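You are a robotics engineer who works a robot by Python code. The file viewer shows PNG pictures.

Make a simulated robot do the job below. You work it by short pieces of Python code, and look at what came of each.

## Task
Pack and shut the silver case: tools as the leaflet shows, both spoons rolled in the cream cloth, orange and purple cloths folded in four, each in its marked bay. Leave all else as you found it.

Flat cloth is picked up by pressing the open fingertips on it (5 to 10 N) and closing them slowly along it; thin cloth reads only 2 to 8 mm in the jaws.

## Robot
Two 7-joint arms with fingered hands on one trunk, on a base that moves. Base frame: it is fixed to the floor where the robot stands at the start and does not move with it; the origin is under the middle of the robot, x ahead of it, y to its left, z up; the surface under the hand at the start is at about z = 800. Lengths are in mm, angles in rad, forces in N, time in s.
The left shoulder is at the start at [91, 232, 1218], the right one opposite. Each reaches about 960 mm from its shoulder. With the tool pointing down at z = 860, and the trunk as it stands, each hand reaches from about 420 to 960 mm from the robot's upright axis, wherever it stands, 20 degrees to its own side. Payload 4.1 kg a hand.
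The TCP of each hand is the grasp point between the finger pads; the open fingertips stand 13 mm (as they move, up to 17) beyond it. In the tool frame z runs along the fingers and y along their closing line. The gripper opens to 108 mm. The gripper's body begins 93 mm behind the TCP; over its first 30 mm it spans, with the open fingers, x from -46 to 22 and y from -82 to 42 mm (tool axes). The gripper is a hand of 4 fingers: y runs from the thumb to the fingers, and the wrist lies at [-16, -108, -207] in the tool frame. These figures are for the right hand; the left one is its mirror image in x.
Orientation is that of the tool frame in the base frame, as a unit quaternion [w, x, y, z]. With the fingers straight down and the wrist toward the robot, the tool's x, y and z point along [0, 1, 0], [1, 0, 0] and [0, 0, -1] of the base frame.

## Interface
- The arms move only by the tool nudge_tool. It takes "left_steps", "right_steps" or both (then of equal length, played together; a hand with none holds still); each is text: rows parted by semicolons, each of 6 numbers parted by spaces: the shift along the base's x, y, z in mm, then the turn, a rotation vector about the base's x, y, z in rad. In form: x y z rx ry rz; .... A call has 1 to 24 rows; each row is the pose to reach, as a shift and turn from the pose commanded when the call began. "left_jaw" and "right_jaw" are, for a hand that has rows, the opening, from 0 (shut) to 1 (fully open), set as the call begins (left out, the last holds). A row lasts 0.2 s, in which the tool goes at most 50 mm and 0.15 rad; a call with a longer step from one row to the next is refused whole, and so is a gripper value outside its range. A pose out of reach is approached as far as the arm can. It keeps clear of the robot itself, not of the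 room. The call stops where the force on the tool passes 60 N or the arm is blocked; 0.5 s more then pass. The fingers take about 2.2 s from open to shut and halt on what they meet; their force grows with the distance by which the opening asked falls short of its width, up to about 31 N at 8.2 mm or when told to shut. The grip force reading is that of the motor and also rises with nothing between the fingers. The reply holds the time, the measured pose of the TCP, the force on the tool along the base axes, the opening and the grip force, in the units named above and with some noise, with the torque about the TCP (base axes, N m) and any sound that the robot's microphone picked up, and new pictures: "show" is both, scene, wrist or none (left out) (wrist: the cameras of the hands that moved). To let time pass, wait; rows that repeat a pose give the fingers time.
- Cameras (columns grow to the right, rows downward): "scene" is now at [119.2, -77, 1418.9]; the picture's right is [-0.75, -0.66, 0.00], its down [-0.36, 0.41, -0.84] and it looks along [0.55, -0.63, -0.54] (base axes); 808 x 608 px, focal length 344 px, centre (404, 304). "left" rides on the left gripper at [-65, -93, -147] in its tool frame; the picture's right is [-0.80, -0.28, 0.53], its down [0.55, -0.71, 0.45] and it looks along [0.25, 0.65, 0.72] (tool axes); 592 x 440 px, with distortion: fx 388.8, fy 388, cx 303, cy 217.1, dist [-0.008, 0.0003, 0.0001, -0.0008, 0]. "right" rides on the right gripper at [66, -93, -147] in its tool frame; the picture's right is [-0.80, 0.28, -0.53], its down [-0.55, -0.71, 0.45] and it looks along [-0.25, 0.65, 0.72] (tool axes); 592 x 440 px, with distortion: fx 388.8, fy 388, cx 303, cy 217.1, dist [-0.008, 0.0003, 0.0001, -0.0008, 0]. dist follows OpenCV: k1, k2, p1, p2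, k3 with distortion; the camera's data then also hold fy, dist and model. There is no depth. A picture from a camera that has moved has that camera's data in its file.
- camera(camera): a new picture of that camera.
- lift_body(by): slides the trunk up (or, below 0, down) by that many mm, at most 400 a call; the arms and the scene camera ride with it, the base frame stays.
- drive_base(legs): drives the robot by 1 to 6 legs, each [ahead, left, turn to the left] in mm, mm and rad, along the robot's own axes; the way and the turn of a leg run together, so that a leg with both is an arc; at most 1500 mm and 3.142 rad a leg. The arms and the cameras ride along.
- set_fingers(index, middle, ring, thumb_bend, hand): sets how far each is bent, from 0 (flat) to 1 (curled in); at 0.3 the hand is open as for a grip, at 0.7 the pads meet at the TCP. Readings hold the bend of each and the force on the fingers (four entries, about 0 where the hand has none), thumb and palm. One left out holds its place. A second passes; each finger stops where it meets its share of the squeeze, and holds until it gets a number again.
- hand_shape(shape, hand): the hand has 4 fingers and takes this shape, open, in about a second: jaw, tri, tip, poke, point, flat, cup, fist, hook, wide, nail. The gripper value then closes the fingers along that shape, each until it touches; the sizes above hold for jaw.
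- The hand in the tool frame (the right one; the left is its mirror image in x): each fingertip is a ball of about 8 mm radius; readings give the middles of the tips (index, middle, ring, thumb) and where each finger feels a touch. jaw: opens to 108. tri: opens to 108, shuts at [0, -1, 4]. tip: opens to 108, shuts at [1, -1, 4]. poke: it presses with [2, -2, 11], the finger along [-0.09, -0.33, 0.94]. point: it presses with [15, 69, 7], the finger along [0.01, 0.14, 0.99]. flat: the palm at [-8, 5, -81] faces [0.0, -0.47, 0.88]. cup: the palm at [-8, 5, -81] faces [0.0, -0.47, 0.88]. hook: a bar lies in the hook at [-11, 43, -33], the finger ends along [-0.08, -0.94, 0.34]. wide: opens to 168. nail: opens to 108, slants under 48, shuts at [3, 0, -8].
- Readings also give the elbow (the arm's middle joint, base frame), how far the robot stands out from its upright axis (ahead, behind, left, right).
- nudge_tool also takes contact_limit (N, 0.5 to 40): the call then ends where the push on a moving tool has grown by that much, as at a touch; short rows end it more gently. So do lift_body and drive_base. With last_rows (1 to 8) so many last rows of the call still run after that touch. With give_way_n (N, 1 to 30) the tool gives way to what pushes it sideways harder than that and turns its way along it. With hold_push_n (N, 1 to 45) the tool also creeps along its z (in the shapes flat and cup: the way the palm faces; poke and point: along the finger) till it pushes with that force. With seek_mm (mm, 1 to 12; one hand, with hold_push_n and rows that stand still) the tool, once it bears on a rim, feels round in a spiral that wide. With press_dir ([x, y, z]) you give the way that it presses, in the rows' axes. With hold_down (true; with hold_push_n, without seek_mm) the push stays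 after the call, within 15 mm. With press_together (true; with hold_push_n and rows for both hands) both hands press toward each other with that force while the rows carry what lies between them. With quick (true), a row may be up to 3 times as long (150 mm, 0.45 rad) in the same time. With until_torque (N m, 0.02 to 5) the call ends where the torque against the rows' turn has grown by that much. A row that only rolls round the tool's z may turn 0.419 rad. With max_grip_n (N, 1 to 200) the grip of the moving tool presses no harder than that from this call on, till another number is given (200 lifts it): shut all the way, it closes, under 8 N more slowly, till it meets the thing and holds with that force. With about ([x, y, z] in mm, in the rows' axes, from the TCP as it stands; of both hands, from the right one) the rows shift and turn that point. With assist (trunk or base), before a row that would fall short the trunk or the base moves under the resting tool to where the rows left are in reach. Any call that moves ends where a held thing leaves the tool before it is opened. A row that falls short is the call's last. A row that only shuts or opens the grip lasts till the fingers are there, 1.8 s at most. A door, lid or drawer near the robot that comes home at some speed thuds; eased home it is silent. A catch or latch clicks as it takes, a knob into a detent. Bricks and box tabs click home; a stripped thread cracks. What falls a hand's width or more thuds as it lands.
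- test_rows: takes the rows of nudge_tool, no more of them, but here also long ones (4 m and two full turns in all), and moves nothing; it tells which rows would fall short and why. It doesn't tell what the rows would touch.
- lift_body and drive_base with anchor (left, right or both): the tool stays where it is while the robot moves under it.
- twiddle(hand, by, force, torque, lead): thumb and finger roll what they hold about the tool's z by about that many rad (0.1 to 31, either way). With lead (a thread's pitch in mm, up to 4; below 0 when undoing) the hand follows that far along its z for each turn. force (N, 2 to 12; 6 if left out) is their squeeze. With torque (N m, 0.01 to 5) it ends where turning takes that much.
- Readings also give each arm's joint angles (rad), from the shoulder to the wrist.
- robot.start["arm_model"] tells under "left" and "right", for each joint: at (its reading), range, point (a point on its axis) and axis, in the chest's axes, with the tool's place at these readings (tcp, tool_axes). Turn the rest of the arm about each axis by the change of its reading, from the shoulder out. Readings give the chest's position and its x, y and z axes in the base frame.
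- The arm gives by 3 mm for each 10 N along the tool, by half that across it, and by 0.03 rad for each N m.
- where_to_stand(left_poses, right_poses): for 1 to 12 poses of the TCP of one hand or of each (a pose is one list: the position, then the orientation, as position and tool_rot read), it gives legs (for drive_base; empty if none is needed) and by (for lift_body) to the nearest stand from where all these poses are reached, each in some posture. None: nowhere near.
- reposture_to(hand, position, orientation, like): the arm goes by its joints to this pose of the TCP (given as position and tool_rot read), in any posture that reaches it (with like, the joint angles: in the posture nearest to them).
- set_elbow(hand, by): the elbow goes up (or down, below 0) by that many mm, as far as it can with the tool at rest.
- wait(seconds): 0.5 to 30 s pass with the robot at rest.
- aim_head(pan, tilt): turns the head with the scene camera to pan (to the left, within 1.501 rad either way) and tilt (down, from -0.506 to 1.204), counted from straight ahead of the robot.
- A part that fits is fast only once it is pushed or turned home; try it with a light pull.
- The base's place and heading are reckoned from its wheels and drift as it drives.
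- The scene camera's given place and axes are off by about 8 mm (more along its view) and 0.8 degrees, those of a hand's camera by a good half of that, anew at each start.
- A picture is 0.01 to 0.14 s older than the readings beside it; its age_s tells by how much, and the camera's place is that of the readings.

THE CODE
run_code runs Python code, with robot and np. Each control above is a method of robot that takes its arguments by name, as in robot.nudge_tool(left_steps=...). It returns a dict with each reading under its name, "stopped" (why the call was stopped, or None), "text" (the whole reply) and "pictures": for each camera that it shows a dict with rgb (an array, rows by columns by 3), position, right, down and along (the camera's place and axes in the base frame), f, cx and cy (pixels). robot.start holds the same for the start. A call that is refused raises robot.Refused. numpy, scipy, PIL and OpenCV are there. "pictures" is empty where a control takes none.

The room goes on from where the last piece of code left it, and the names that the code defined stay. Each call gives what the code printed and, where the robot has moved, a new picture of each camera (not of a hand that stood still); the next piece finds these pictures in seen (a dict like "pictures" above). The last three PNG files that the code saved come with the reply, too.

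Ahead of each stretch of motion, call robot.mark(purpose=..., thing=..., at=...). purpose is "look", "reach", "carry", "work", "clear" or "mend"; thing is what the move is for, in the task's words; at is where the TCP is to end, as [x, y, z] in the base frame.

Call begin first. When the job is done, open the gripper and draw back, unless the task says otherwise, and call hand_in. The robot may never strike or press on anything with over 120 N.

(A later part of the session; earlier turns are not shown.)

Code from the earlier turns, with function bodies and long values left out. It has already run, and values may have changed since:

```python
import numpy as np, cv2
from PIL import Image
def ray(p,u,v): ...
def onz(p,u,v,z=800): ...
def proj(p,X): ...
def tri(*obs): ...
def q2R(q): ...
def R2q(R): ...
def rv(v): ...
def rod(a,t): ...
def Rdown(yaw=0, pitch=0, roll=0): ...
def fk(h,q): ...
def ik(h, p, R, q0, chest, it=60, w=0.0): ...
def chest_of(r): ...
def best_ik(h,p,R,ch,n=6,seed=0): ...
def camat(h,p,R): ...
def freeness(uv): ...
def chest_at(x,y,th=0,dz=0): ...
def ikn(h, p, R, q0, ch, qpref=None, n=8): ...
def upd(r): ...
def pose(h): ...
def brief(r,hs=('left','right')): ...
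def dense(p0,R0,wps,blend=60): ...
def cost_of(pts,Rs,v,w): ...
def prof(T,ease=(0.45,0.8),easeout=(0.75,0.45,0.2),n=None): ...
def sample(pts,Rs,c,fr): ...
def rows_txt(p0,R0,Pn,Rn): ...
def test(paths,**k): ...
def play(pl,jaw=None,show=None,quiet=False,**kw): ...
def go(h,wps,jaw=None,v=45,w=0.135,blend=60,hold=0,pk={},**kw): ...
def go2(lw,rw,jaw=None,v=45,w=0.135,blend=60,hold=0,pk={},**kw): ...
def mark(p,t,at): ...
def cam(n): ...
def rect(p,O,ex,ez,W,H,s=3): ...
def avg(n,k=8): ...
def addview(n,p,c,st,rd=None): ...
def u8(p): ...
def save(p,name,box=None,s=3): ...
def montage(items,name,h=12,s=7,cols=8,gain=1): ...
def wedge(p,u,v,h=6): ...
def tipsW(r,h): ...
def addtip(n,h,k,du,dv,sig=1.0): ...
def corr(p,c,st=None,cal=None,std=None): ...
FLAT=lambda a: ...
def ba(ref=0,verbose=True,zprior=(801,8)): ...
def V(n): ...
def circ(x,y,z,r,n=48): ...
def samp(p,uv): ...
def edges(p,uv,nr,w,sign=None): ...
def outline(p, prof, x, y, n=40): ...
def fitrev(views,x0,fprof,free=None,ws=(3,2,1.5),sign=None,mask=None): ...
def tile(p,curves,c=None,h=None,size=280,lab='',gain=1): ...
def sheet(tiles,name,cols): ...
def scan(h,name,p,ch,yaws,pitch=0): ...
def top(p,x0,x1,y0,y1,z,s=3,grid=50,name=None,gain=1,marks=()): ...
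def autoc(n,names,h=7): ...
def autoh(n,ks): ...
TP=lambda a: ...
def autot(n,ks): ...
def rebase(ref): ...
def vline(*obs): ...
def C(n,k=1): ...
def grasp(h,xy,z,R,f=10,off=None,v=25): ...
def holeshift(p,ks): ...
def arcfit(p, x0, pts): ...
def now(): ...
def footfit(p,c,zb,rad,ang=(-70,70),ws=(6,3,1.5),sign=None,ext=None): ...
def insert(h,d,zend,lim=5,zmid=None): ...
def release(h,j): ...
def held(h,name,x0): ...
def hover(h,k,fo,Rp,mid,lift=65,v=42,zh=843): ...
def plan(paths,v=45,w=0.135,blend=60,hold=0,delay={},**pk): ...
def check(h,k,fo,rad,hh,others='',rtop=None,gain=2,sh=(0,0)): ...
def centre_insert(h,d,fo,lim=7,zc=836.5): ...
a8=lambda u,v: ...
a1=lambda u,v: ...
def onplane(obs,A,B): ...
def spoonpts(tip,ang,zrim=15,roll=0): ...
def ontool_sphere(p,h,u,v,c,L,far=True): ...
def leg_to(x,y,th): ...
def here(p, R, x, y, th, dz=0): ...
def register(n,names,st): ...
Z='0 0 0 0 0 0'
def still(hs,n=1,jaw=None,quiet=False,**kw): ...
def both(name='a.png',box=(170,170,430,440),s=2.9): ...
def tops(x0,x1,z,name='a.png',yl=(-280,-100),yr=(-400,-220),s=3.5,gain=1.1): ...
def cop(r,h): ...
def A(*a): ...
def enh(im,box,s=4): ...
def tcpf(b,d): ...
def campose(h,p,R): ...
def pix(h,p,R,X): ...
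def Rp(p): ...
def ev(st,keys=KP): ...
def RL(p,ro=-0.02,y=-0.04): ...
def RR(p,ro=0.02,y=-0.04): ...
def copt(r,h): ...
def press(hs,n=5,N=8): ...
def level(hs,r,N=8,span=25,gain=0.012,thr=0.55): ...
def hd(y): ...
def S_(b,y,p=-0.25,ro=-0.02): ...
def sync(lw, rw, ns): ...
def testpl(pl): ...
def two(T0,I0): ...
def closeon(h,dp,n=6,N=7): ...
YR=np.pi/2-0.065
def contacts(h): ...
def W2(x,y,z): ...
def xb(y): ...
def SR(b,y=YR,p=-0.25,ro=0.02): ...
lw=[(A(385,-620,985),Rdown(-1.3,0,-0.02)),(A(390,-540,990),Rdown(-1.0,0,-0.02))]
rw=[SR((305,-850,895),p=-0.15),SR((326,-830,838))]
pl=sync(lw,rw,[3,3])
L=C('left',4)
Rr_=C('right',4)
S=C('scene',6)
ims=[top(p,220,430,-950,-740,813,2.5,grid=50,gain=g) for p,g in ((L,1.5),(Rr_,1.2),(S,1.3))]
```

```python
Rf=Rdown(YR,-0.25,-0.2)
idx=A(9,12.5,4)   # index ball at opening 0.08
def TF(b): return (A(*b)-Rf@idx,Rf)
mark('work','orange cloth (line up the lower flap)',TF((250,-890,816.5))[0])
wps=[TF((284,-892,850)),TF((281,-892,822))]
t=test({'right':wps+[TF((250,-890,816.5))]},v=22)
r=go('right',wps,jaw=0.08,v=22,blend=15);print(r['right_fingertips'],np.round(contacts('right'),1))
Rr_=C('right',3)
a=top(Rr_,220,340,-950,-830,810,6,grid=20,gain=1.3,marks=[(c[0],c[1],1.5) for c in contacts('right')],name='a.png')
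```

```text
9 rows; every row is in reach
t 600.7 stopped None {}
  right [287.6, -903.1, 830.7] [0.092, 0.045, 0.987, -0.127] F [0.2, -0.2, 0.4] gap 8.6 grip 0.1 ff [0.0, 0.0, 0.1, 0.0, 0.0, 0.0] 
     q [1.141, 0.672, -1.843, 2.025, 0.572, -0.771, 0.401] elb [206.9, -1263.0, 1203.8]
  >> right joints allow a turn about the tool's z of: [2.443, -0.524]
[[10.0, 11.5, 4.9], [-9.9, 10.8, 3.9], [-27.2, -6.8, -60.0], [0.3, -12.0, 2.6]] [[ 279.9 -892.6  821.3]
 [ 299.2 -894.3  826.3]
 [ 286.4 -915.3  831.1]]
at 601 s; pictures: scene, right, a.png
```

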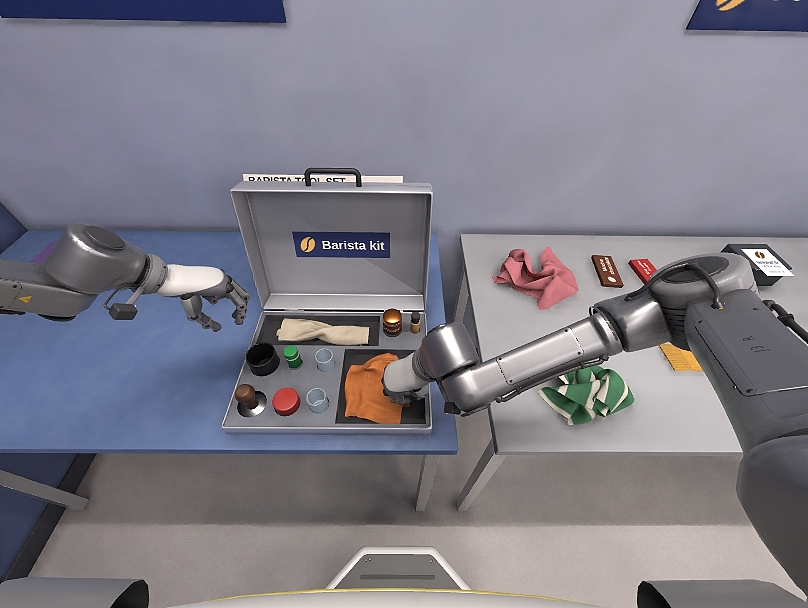

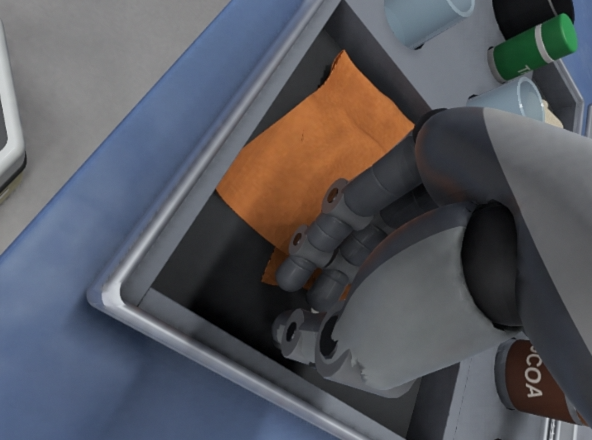

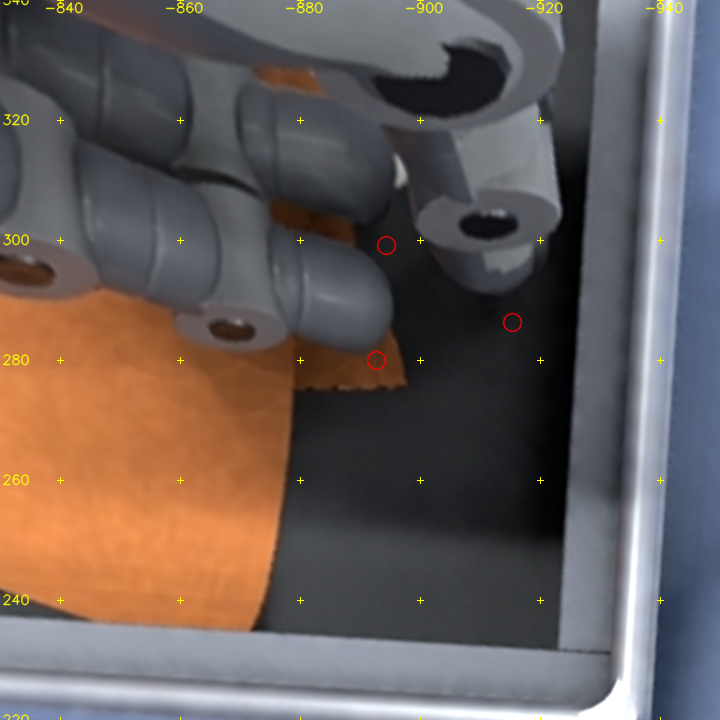

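```python
p0,R0=pose('right')
r=go('right',[(p0+[2,3,-3],R0)],v=5,quiet=True)
r=upd(robot.nudge_tool(right_steps='; '.join([Z]*3+['%.1f 0.5 0 0 0 0'%x for x in(-4,-10,-17,-24,-29,-31)]),hold_push_n=3,press_dir=[0,0,-1]))
brief(r,('right',));print(np.round(contacts('right'),1))
p0,R0=pose('right')
r=go('right',[(p0+[2,-2,22],R0),(A(290,-880,915),Rdown(YR-0.2,-0.1,0))],v=22,blend=12,quiet=True)
L=C('left',4);Rr_=C('right',4);S=C('scene',6)
ims=[top(p,220,430,-950,-740,813,2.5,grid=50,gain=g) for p,g in ((L,1.5),(Rr_,1.2),(S,1.3))]
Image.fromarray(np.hstack(ims)).save('a.png')
save(np.clip(L['rgb']*1.6,0,255),'b.png',(400,0,592,140),6.5)
```

```text
t 603.5 stopped None {}
  right [258.7, -899.3, 825.3] [0.092, 0.046, 0.987, -0.125] F [0.6, -0.4, 3.4] gap 9.1 grip 0.1 ff [2.8, 0.0, 0.0, 0.1, 0.1, 0.1] 
     q [1.086, 0.672, -1.841, 2.079, 0.492, -0.831, 0.443] elb [197.0, -1264.7, 1185.0]
  >> right joints allow a turn about the tool's z of: [2.443, -0.698]
[[ 252.2 -889.   816.8]
 [ 270.3 -890.5  820.9]
 [ 257.5 -911.5  825.6]]
at 605 s; pictures: scene, right, a.png, b.png
```

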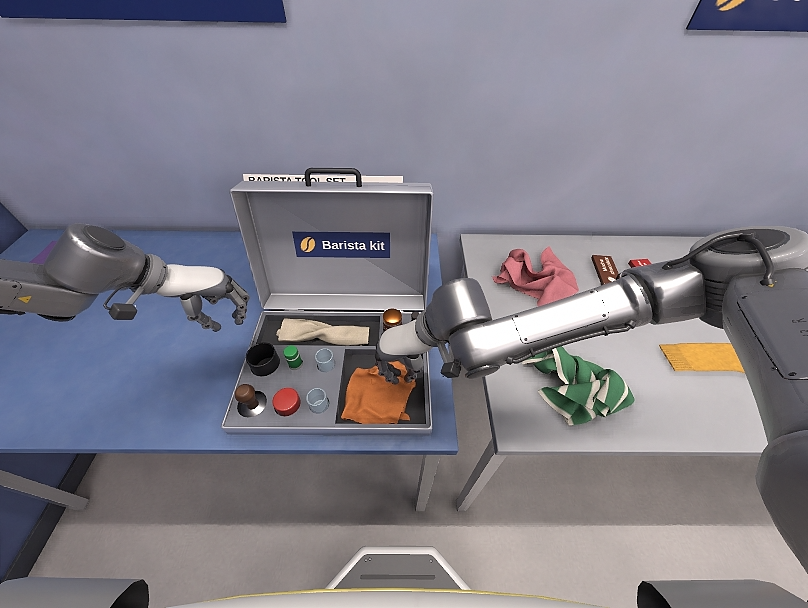

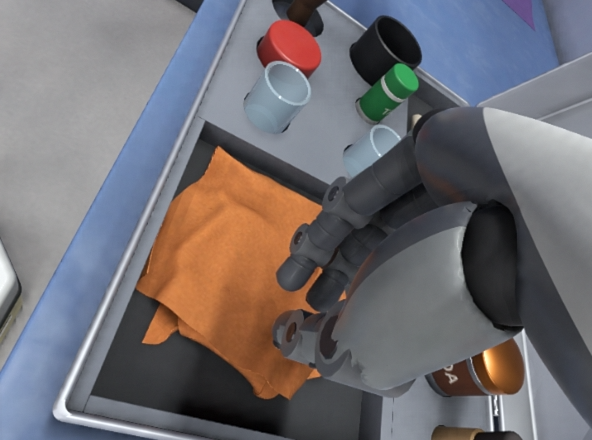

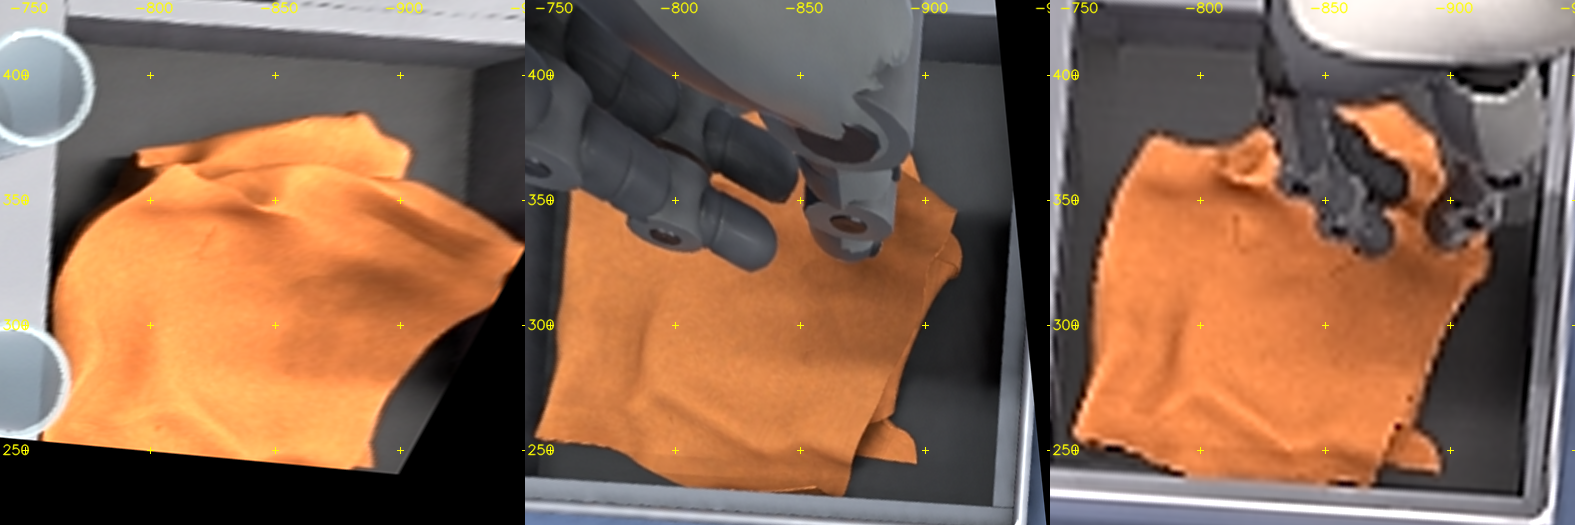

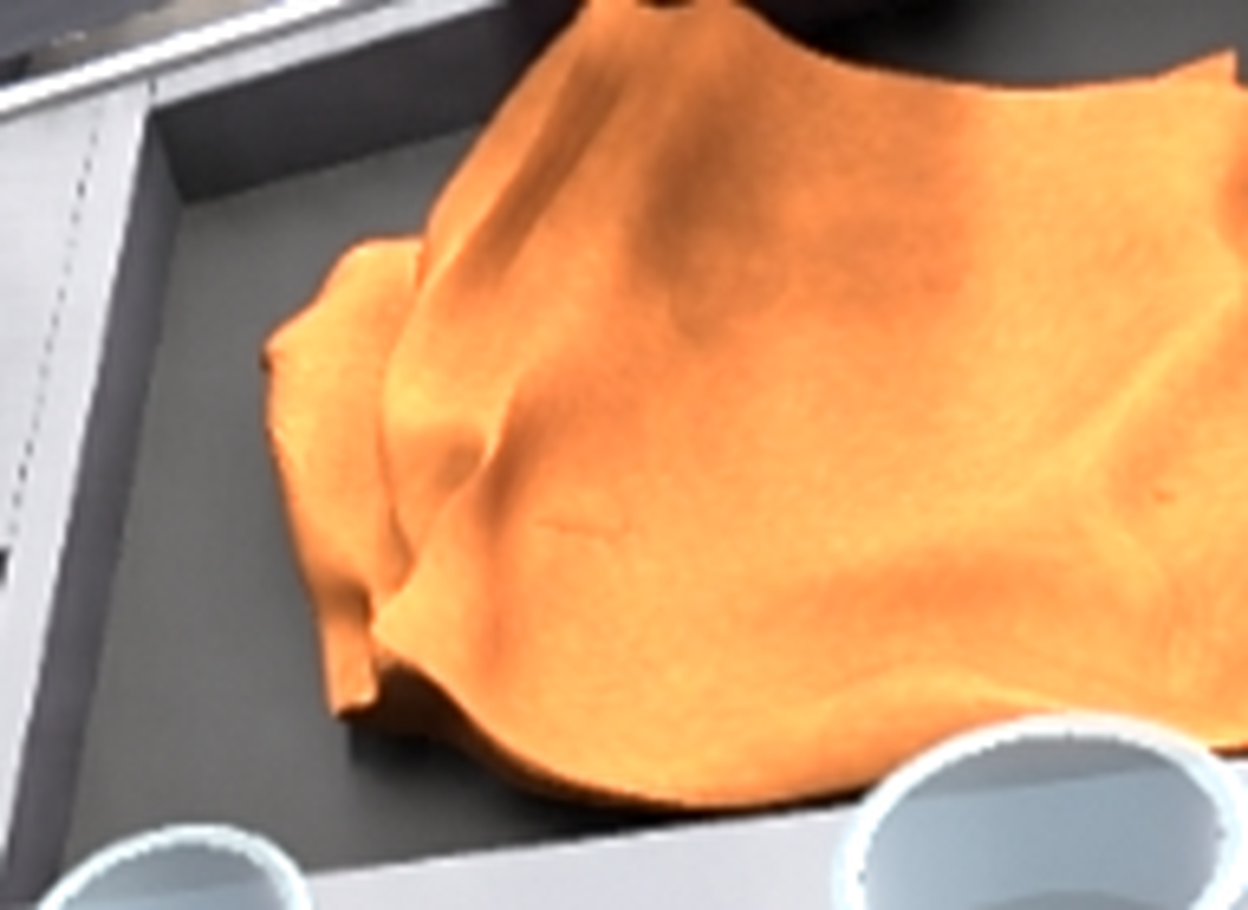

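```python
Rf=Rdown(YR,-0.2,0.15)
mid=A(-9.5,9,4)
def TM(b): return (A(*b)-Rf@mid,Rf)
mark('work','orange cloth (line up the upper flap)',TM((372,-908,818))[0])
wps=[TM((338,-903,862)),TM((339,-905,845))]
r=go('right',wps,jaw=0.04,v=22,blend=12);print(r['right_fingertips'],np.round(contacts('right'),1))
L=C('left',3);R1=Rr_;Rr_=C('right',3)
save(np.clip(Rr_['rgb']*1.4,0,255),'c.png',(150,150,450,440),4)
print(tri((R1,290,400),(S,414.5,374)) if False else '')
a=top(R1,290,410,-950,-850,818,7,grid=20,gain=1.3,marks=[(c[0],c[1],1.5) for c in contacts('right')],name='a.png')
```

```text
t 607.0 stopped None {}
  right [330.1, -913.3, 852.4] [-0.078, 0.026, 0.992, -0.096] F [-0.2, -0.8, 0.6] gap 4.5 grip 0.1 ff [0.0, 0.0, 0.0, 0.0, 0.0, 0.1] 
     q [1.368, 0.639, -1.845, 1.791, 1.621, -0.565, -0.253] elb [244.7, -1227.9, 1281.7]
  >> right joints allow a turn about the tool's z of: [0.0, -2.793]
[[10.3, 10.1, 3.9], [-10.5, 9.8, 3.9], [-26.9, -7.3, -59.7], [0.6, -10.7, 2.7]] [[ 319.7 -903.4  848.2]
 [ 340.2 -905.1  845.1]
 [ 328.7 -924.3  852. ]]
at 607 s; pictures: scene, right, c.png, a.png
```

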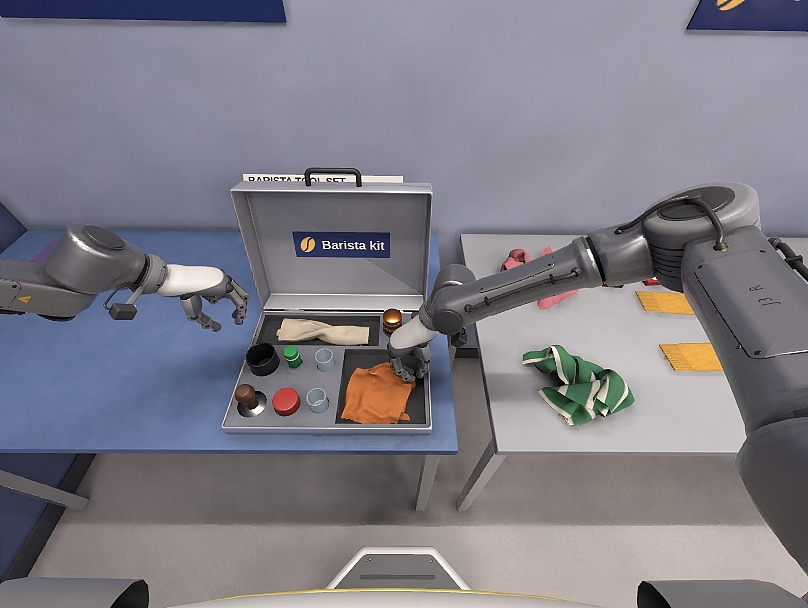

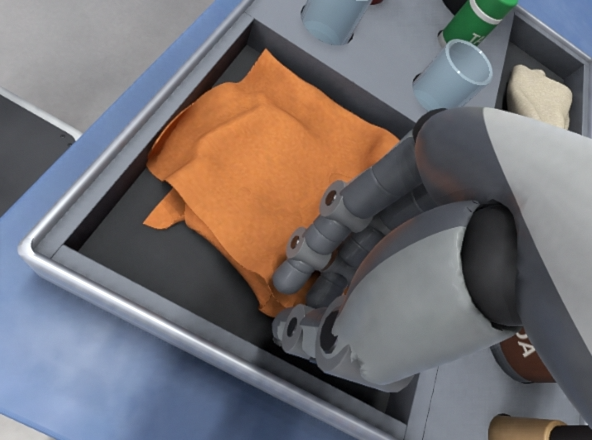

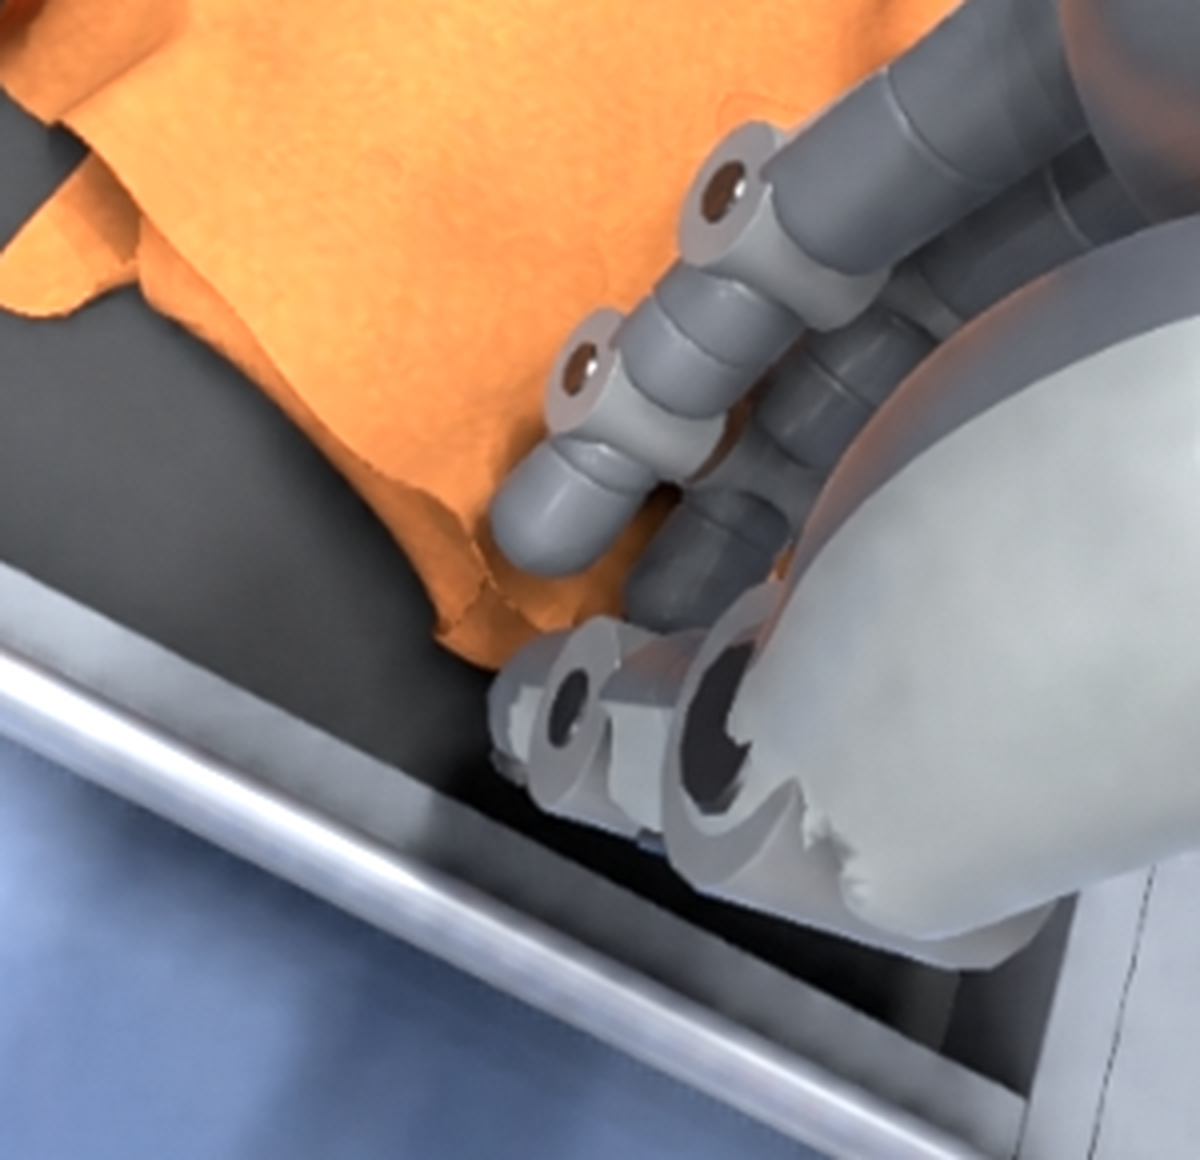

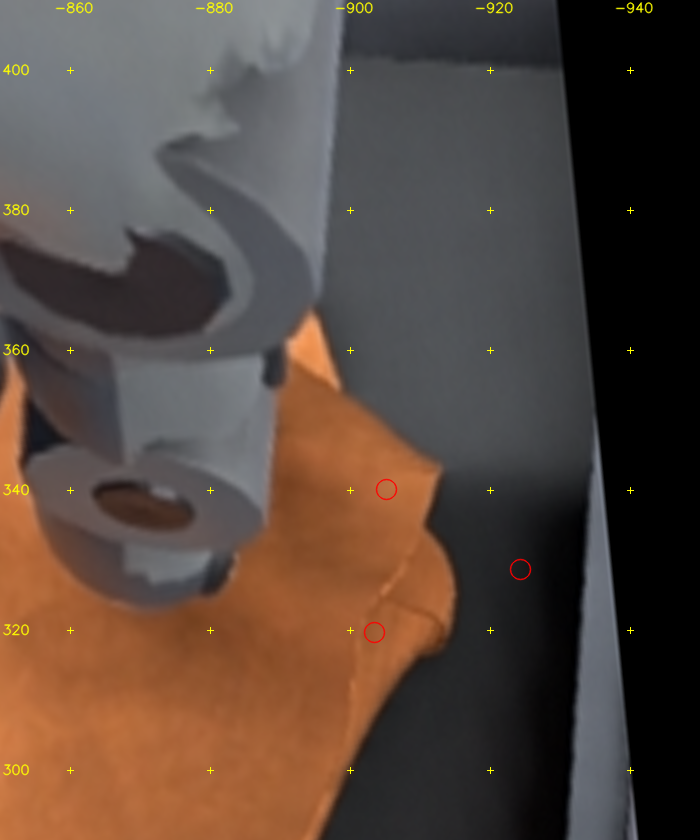

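```python
ps=cam('scene');pr=cam('right')
save(ps,'a.png',None,1.5);save(pr,'b.png',None,1.8)
top(ps,180,470,-1000,-700,820,3,50,'c.png')
print(mid,Rf)
```

```text
[-9.5  9.   4. ] [[-0.99  0.03 -0.16]
 [ 0.06  0.98 -0.19]
 [ 0.15 -0.2  -0.97]]
at 607 s; pictures: a.png, b.png, c.png
```

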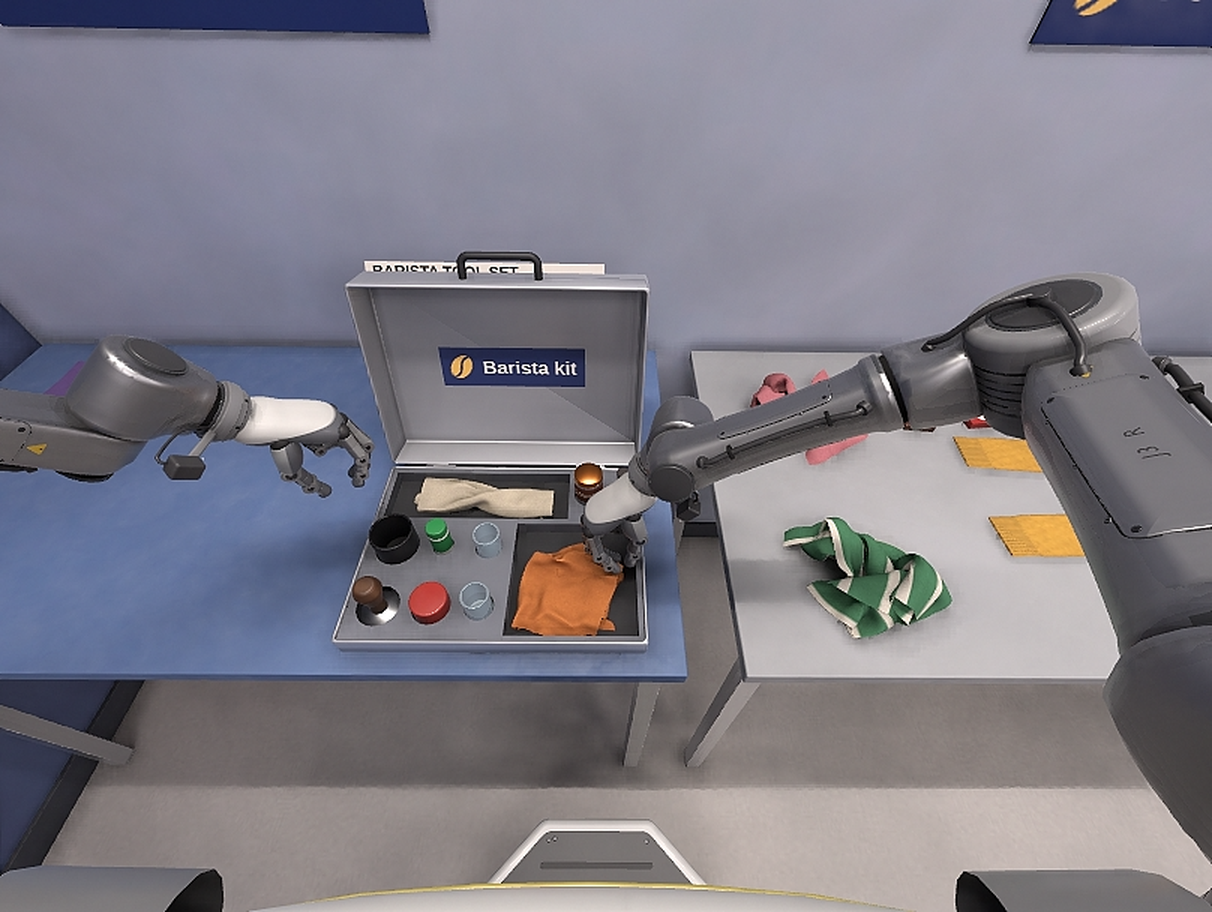

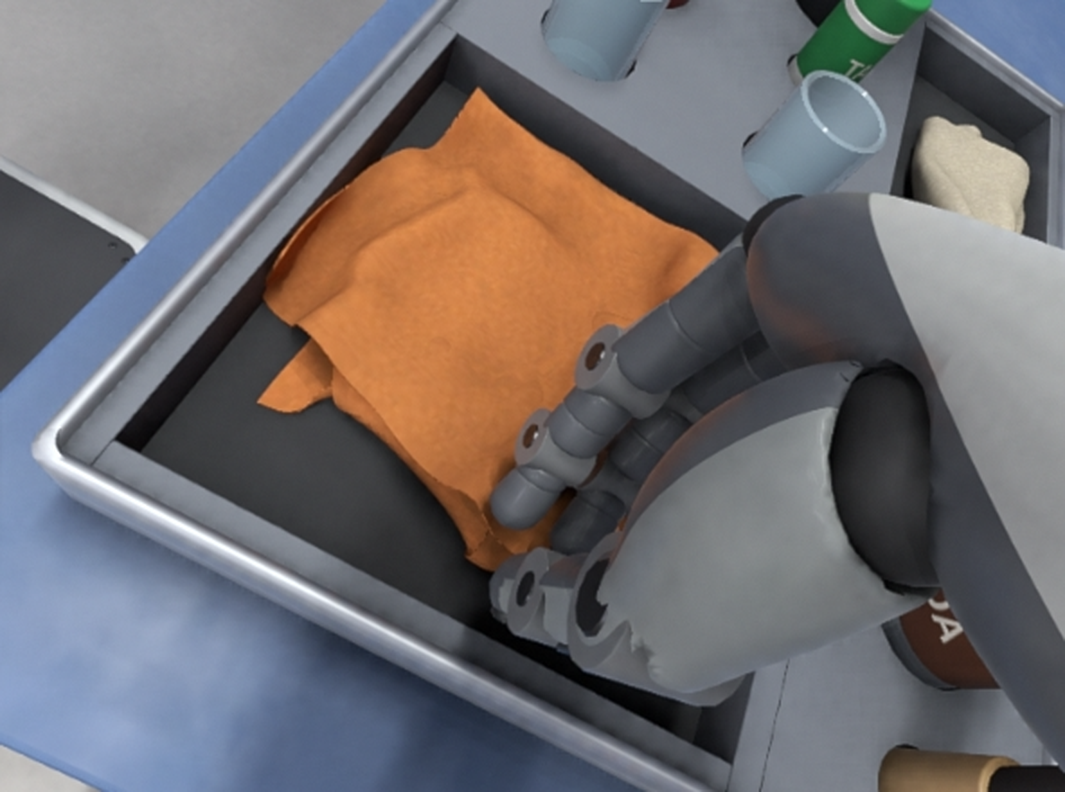

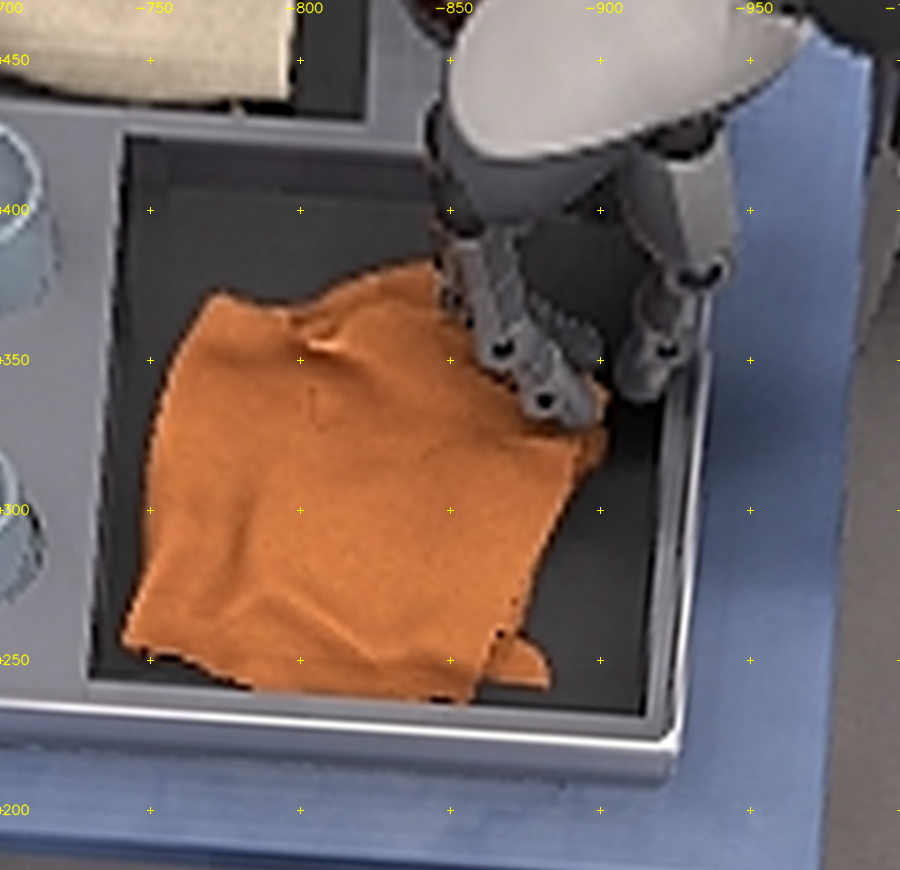

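```python
mark('work','orange cloth',TM((366,-903,821))[0])
r=go('right',[TM((339,-903,819))],v=8,contact_limit=2.0)
print(r['right_fingertips'],contacts('right'))
save(cam('right'),'b.png',(130,130,430,400),3)
```

```text
t 608.8 stopped None {}
  right [330.1, -908.6, 826.0] [-0.076, 0.024, 0.992, -0.098] F [-0.2, -0.8, 0.0] gap 4.6 grip 0.0 ff [0.0, 0.0, 0.1, 0.0, 0.1, 0.1] 
     q [1.335, 0.597, -1.866, 1.73, 1.616, -0.538, -0.276] elb [246.4, -1213.8, 1260.7]
  >> right joints allow a turn about the tool's z of: [0.0, -2.793]
[[10.3, 10.1, 3.9], [-10.5, 9.8, 3.9], [-26.9, -7.3, -59.7], [0.6, -10.7, 2.7]] [array([ 319.65, -898.81,  821.72]), array([ 340.18, -900.4 ,  818.75]), array([ 328.74, -919.56,  825.59])]
at 609 s; pictures: scene, right, b.png
```

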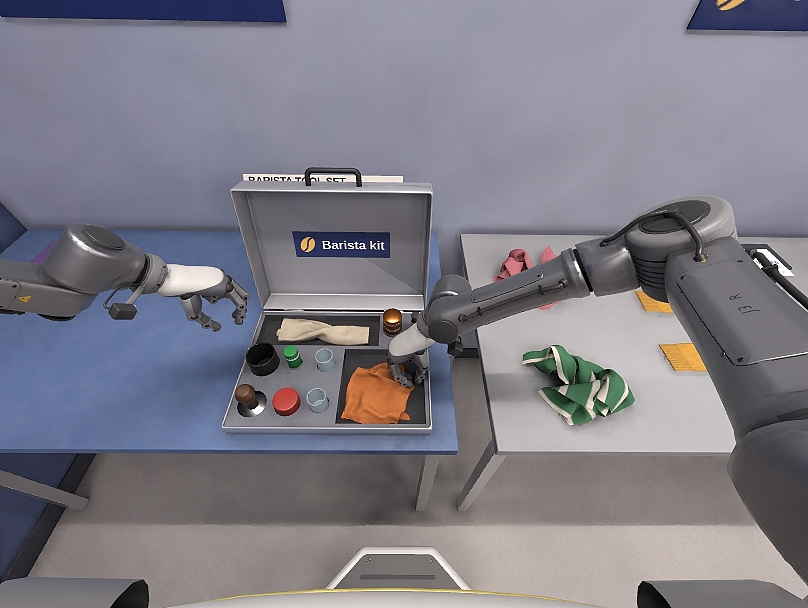

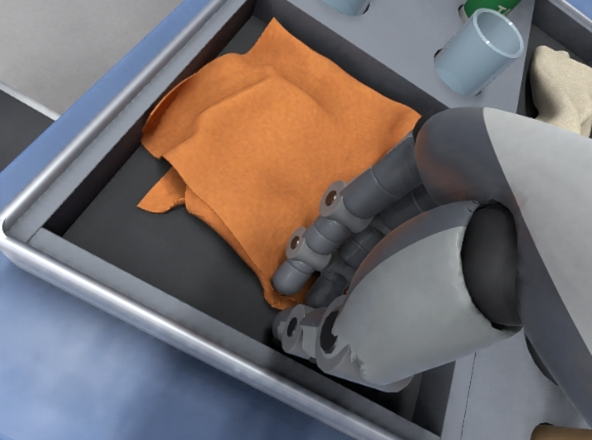

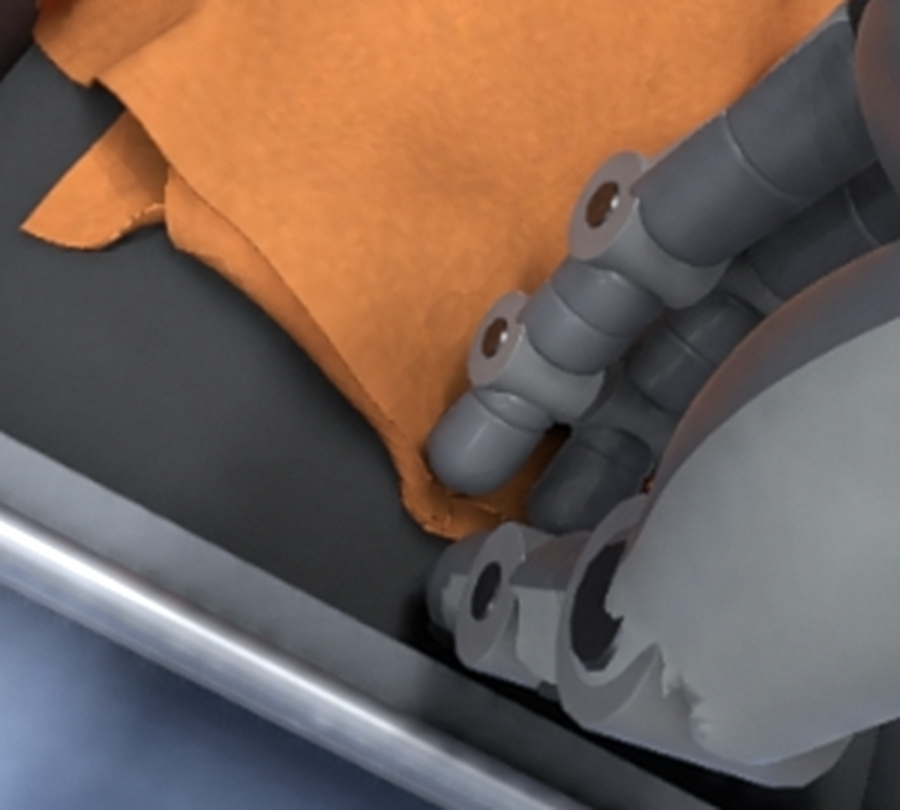

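```python
rows=['0 0 0 0 -0.05 0','0 0 0 0 -0.1 0','0 0 0 0 -0.12 0','0 0 0 0 -0.12 0']
r=upd(robot.nudge_tool(right_steps='; '.join(rows),hold_push_n=2.5,press_dir=[0,0,-1]))
brief(r,('right',));print(contacts('right'))
save(cam('right'),'b.png',(130,130,430,400),3)
```

```text
t 610.2 stopped None {}
  right [328.9, -909.0, 824.8] [-0.016, 0.031, 0.995, -0.098] F [-0.3, 0.1, 2.2] gap 4.9 grip 0.1 ff [0.0, 0.1, 0.1, 0.1, 0.1, 0.0] 
     q [1.318, 0.63, -1.916, 1.82, 1.227, -0.48, 0.014] elb [240.8, -1231.8, 1257.4]
  >> right joints allow a turn about the tool's z of: [2.094, 0.0]
[array([ 320.37, -899.33,  819.54]), array([ 339.8 , -900.84,  818.79]), array([ 327.57, -919.96,  824.26])]
at 610 s; pictures: scene, right, b.png
```

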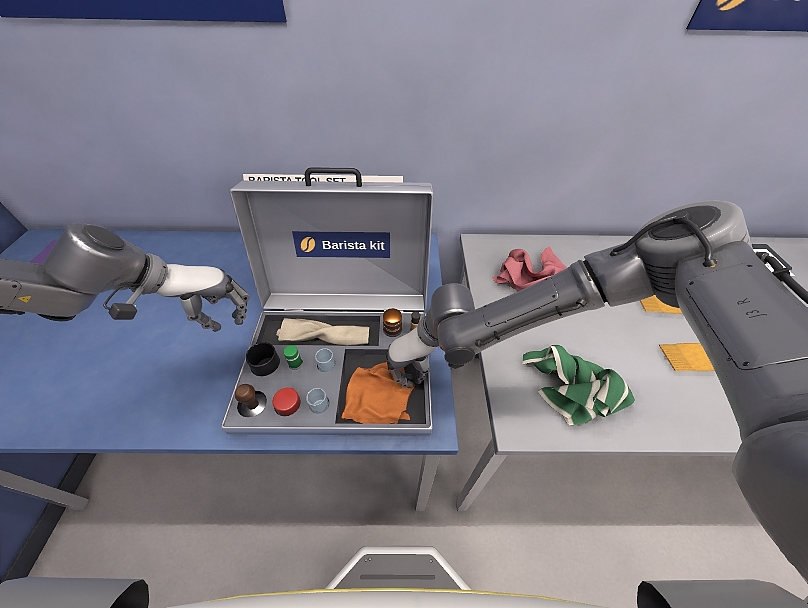

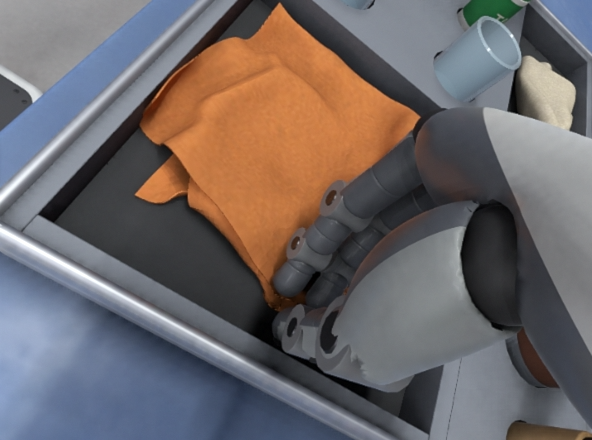

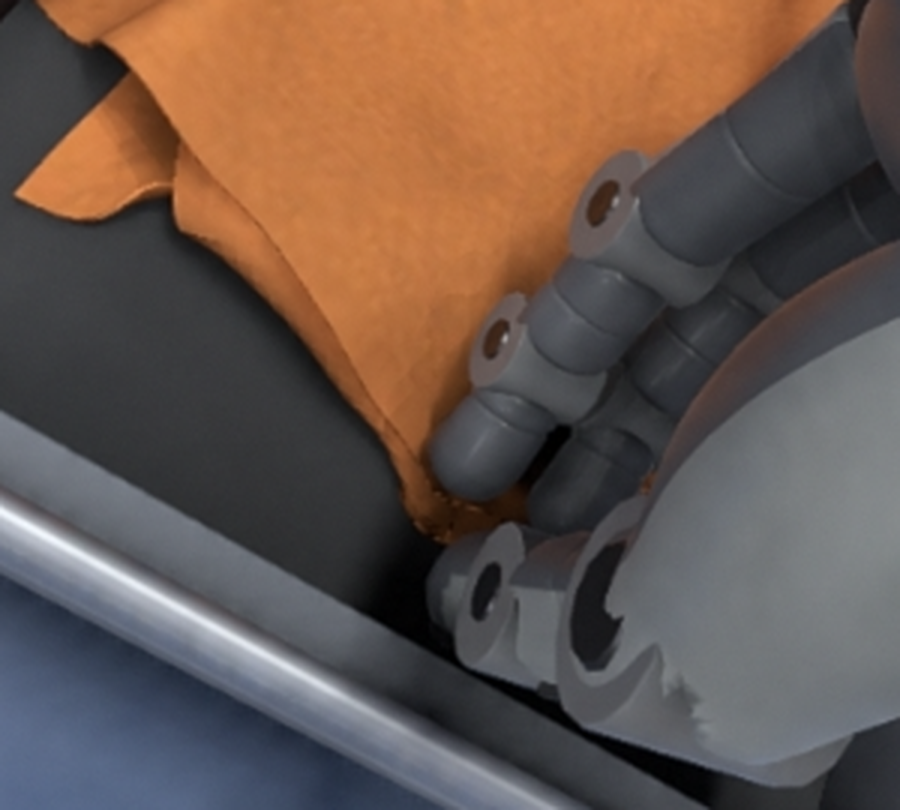

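```python
rows=['%.1f %.1f 0 0 0 0'%(x,x*0.02) for x in (3,8,14,20,26,30)]
r=upd(robot.nudge_tool(right_steps='; '.join(rows),hold_push_n=2.5,press_dir=[0,0,-1]))
brief(r,('right',));print(contacts('right'))
save(cam('right'),'b.png',(80,0,480,400),2.4)
top(cam('scene'),180,470,-1000,-700,820,3,50,'c.png')
```

```text
t 611.9 stopped None {}
  right [360.1, -908.0, 825.5] [-0.019, 0.03, 0.995, -0.097] F [0.3, 0.2, 3.3] gap 4.5 grip 0.0 ff [0.0, 0.0, 0.0, 0.0, 0.0, 0.1] 
     q [1.351, 0.593, -1.909, 1.723, 1.417, -0.469, -0.15] elb [247.6, -1212.3, 1264.7]
  >> right joints allow a turn about the tool's z of: [0.0, 0.0]
[array([ 351.66, -900.24,  818.95]), array([ 370.95, -899.81,  819.44]), array([ 358.78, -918.96,  824.95])]
at 612 s; pictures: scene, right, b.png, c.png
```

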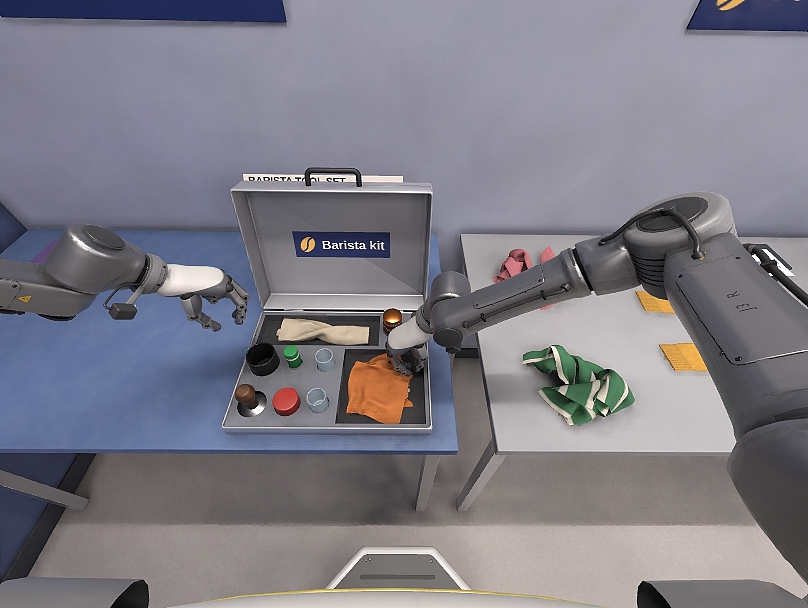

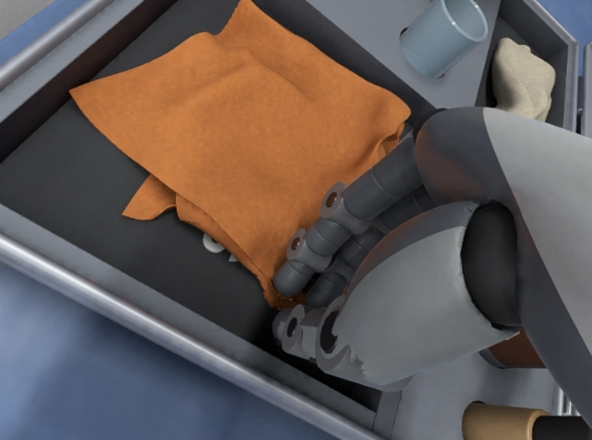

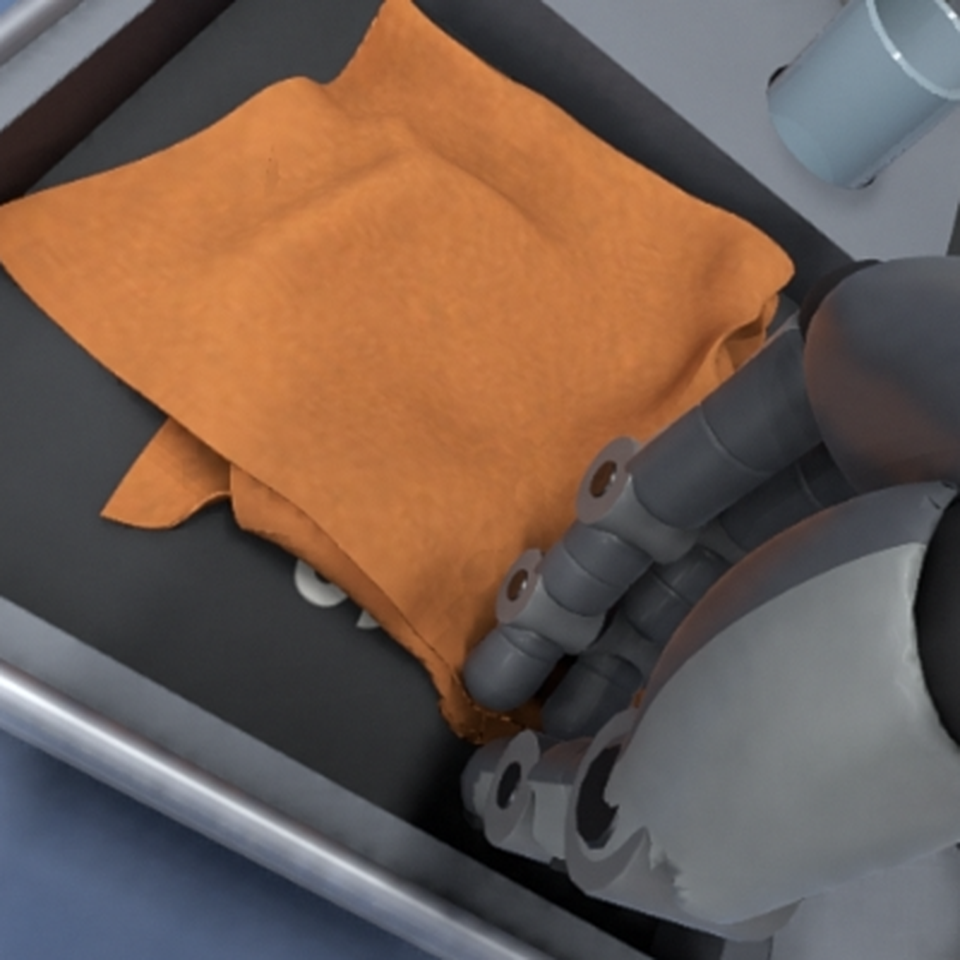

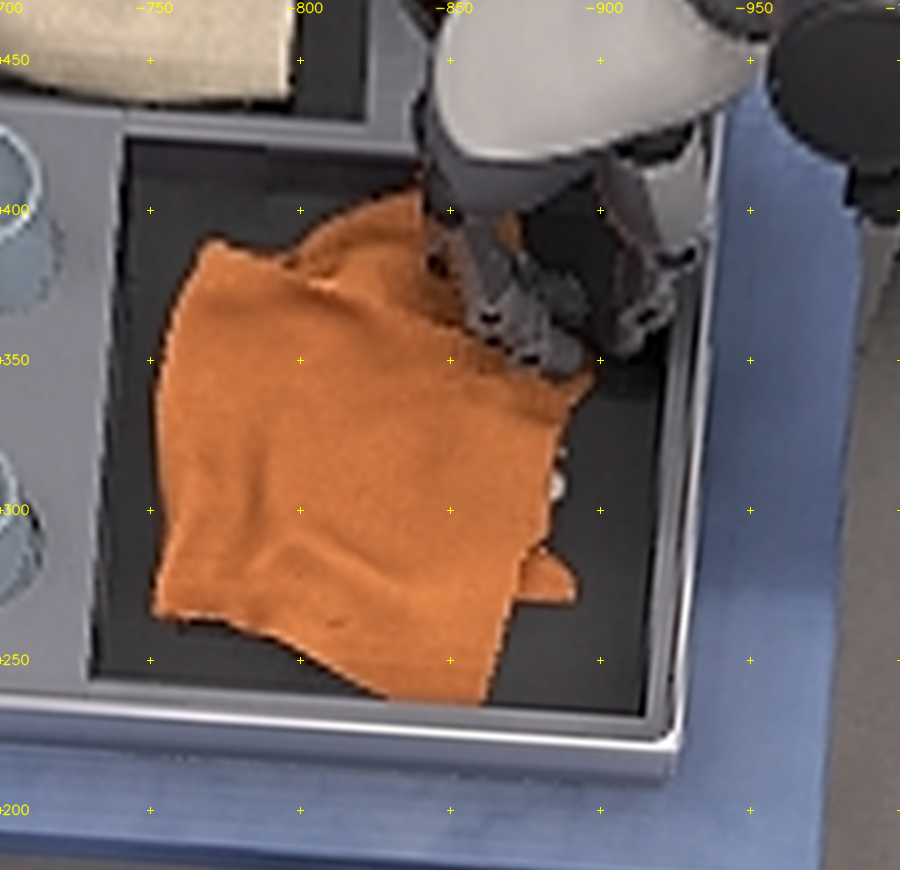

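```python
p0,R0=pose('right')
wps=[(p0+A(0,0,28),R0),(A(335,-900,880),Rdown(1.0,-0.05,0)),(A(312,-892,872),Rdown(-0.2,0,0))]
t=test({'right':wps})
```

```text
16 rows; every row is in reach
at 612 s; pictures: scene
```

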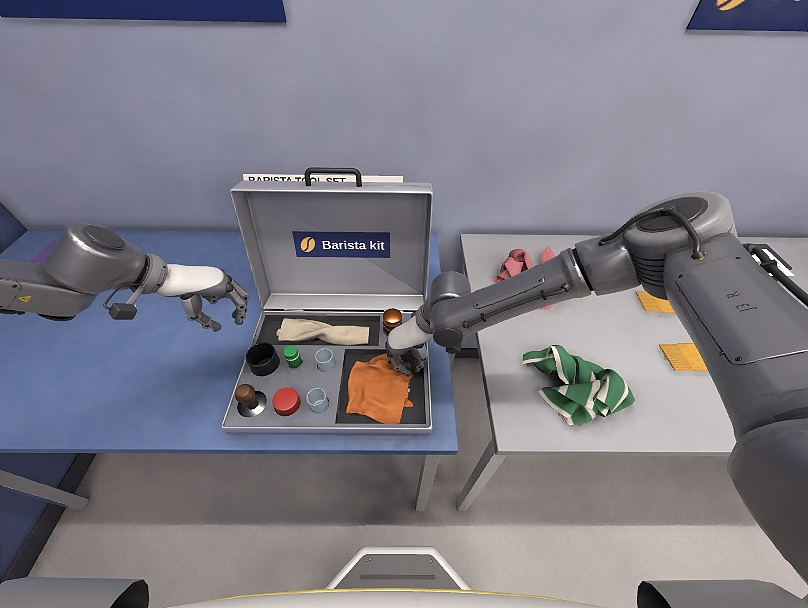

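```python
mark('reach','orange cloth',(312,-892,872))
r=go('right',wps,jaw=0.55,blend=25)
print(r['right_fingertips'])
pr=cam('right');ps=cam('scene')
save(pr,'b.png',None,1.8)
top(pr,200,440,-950,-720,814,4,25,'c.png')
top(ps,200,440,-950,-720,814,4,25,'a.png')
```

```text
t 615.6 stopped None {}
  right [309.1, -891.2, 872.4] [0.001, 0.775, 0.632, 0.0] F [0.4, -0.4, 0.5] gap 57.0 grip 0.0 ff [0.0, 0.1, 0.0, 0.0, 0.0, 0.0] 
     q [0.703, 0.456, -1.396, 2.033, 0.105, -1.733, 1.717] elb [128.1, -1216.4, 1049.0]
  >> right joints allow a turn about the tool's z of: [0.349, -1.92]
[[9.1, 37.3, 4.6], [-10.2, 36.5, 3.9], [-26.9, -7.3, -59.7], [-3.9, -37.8, 1.7]]
at 616 s; pictures: scene, right, b.png, c.png, a.png
```

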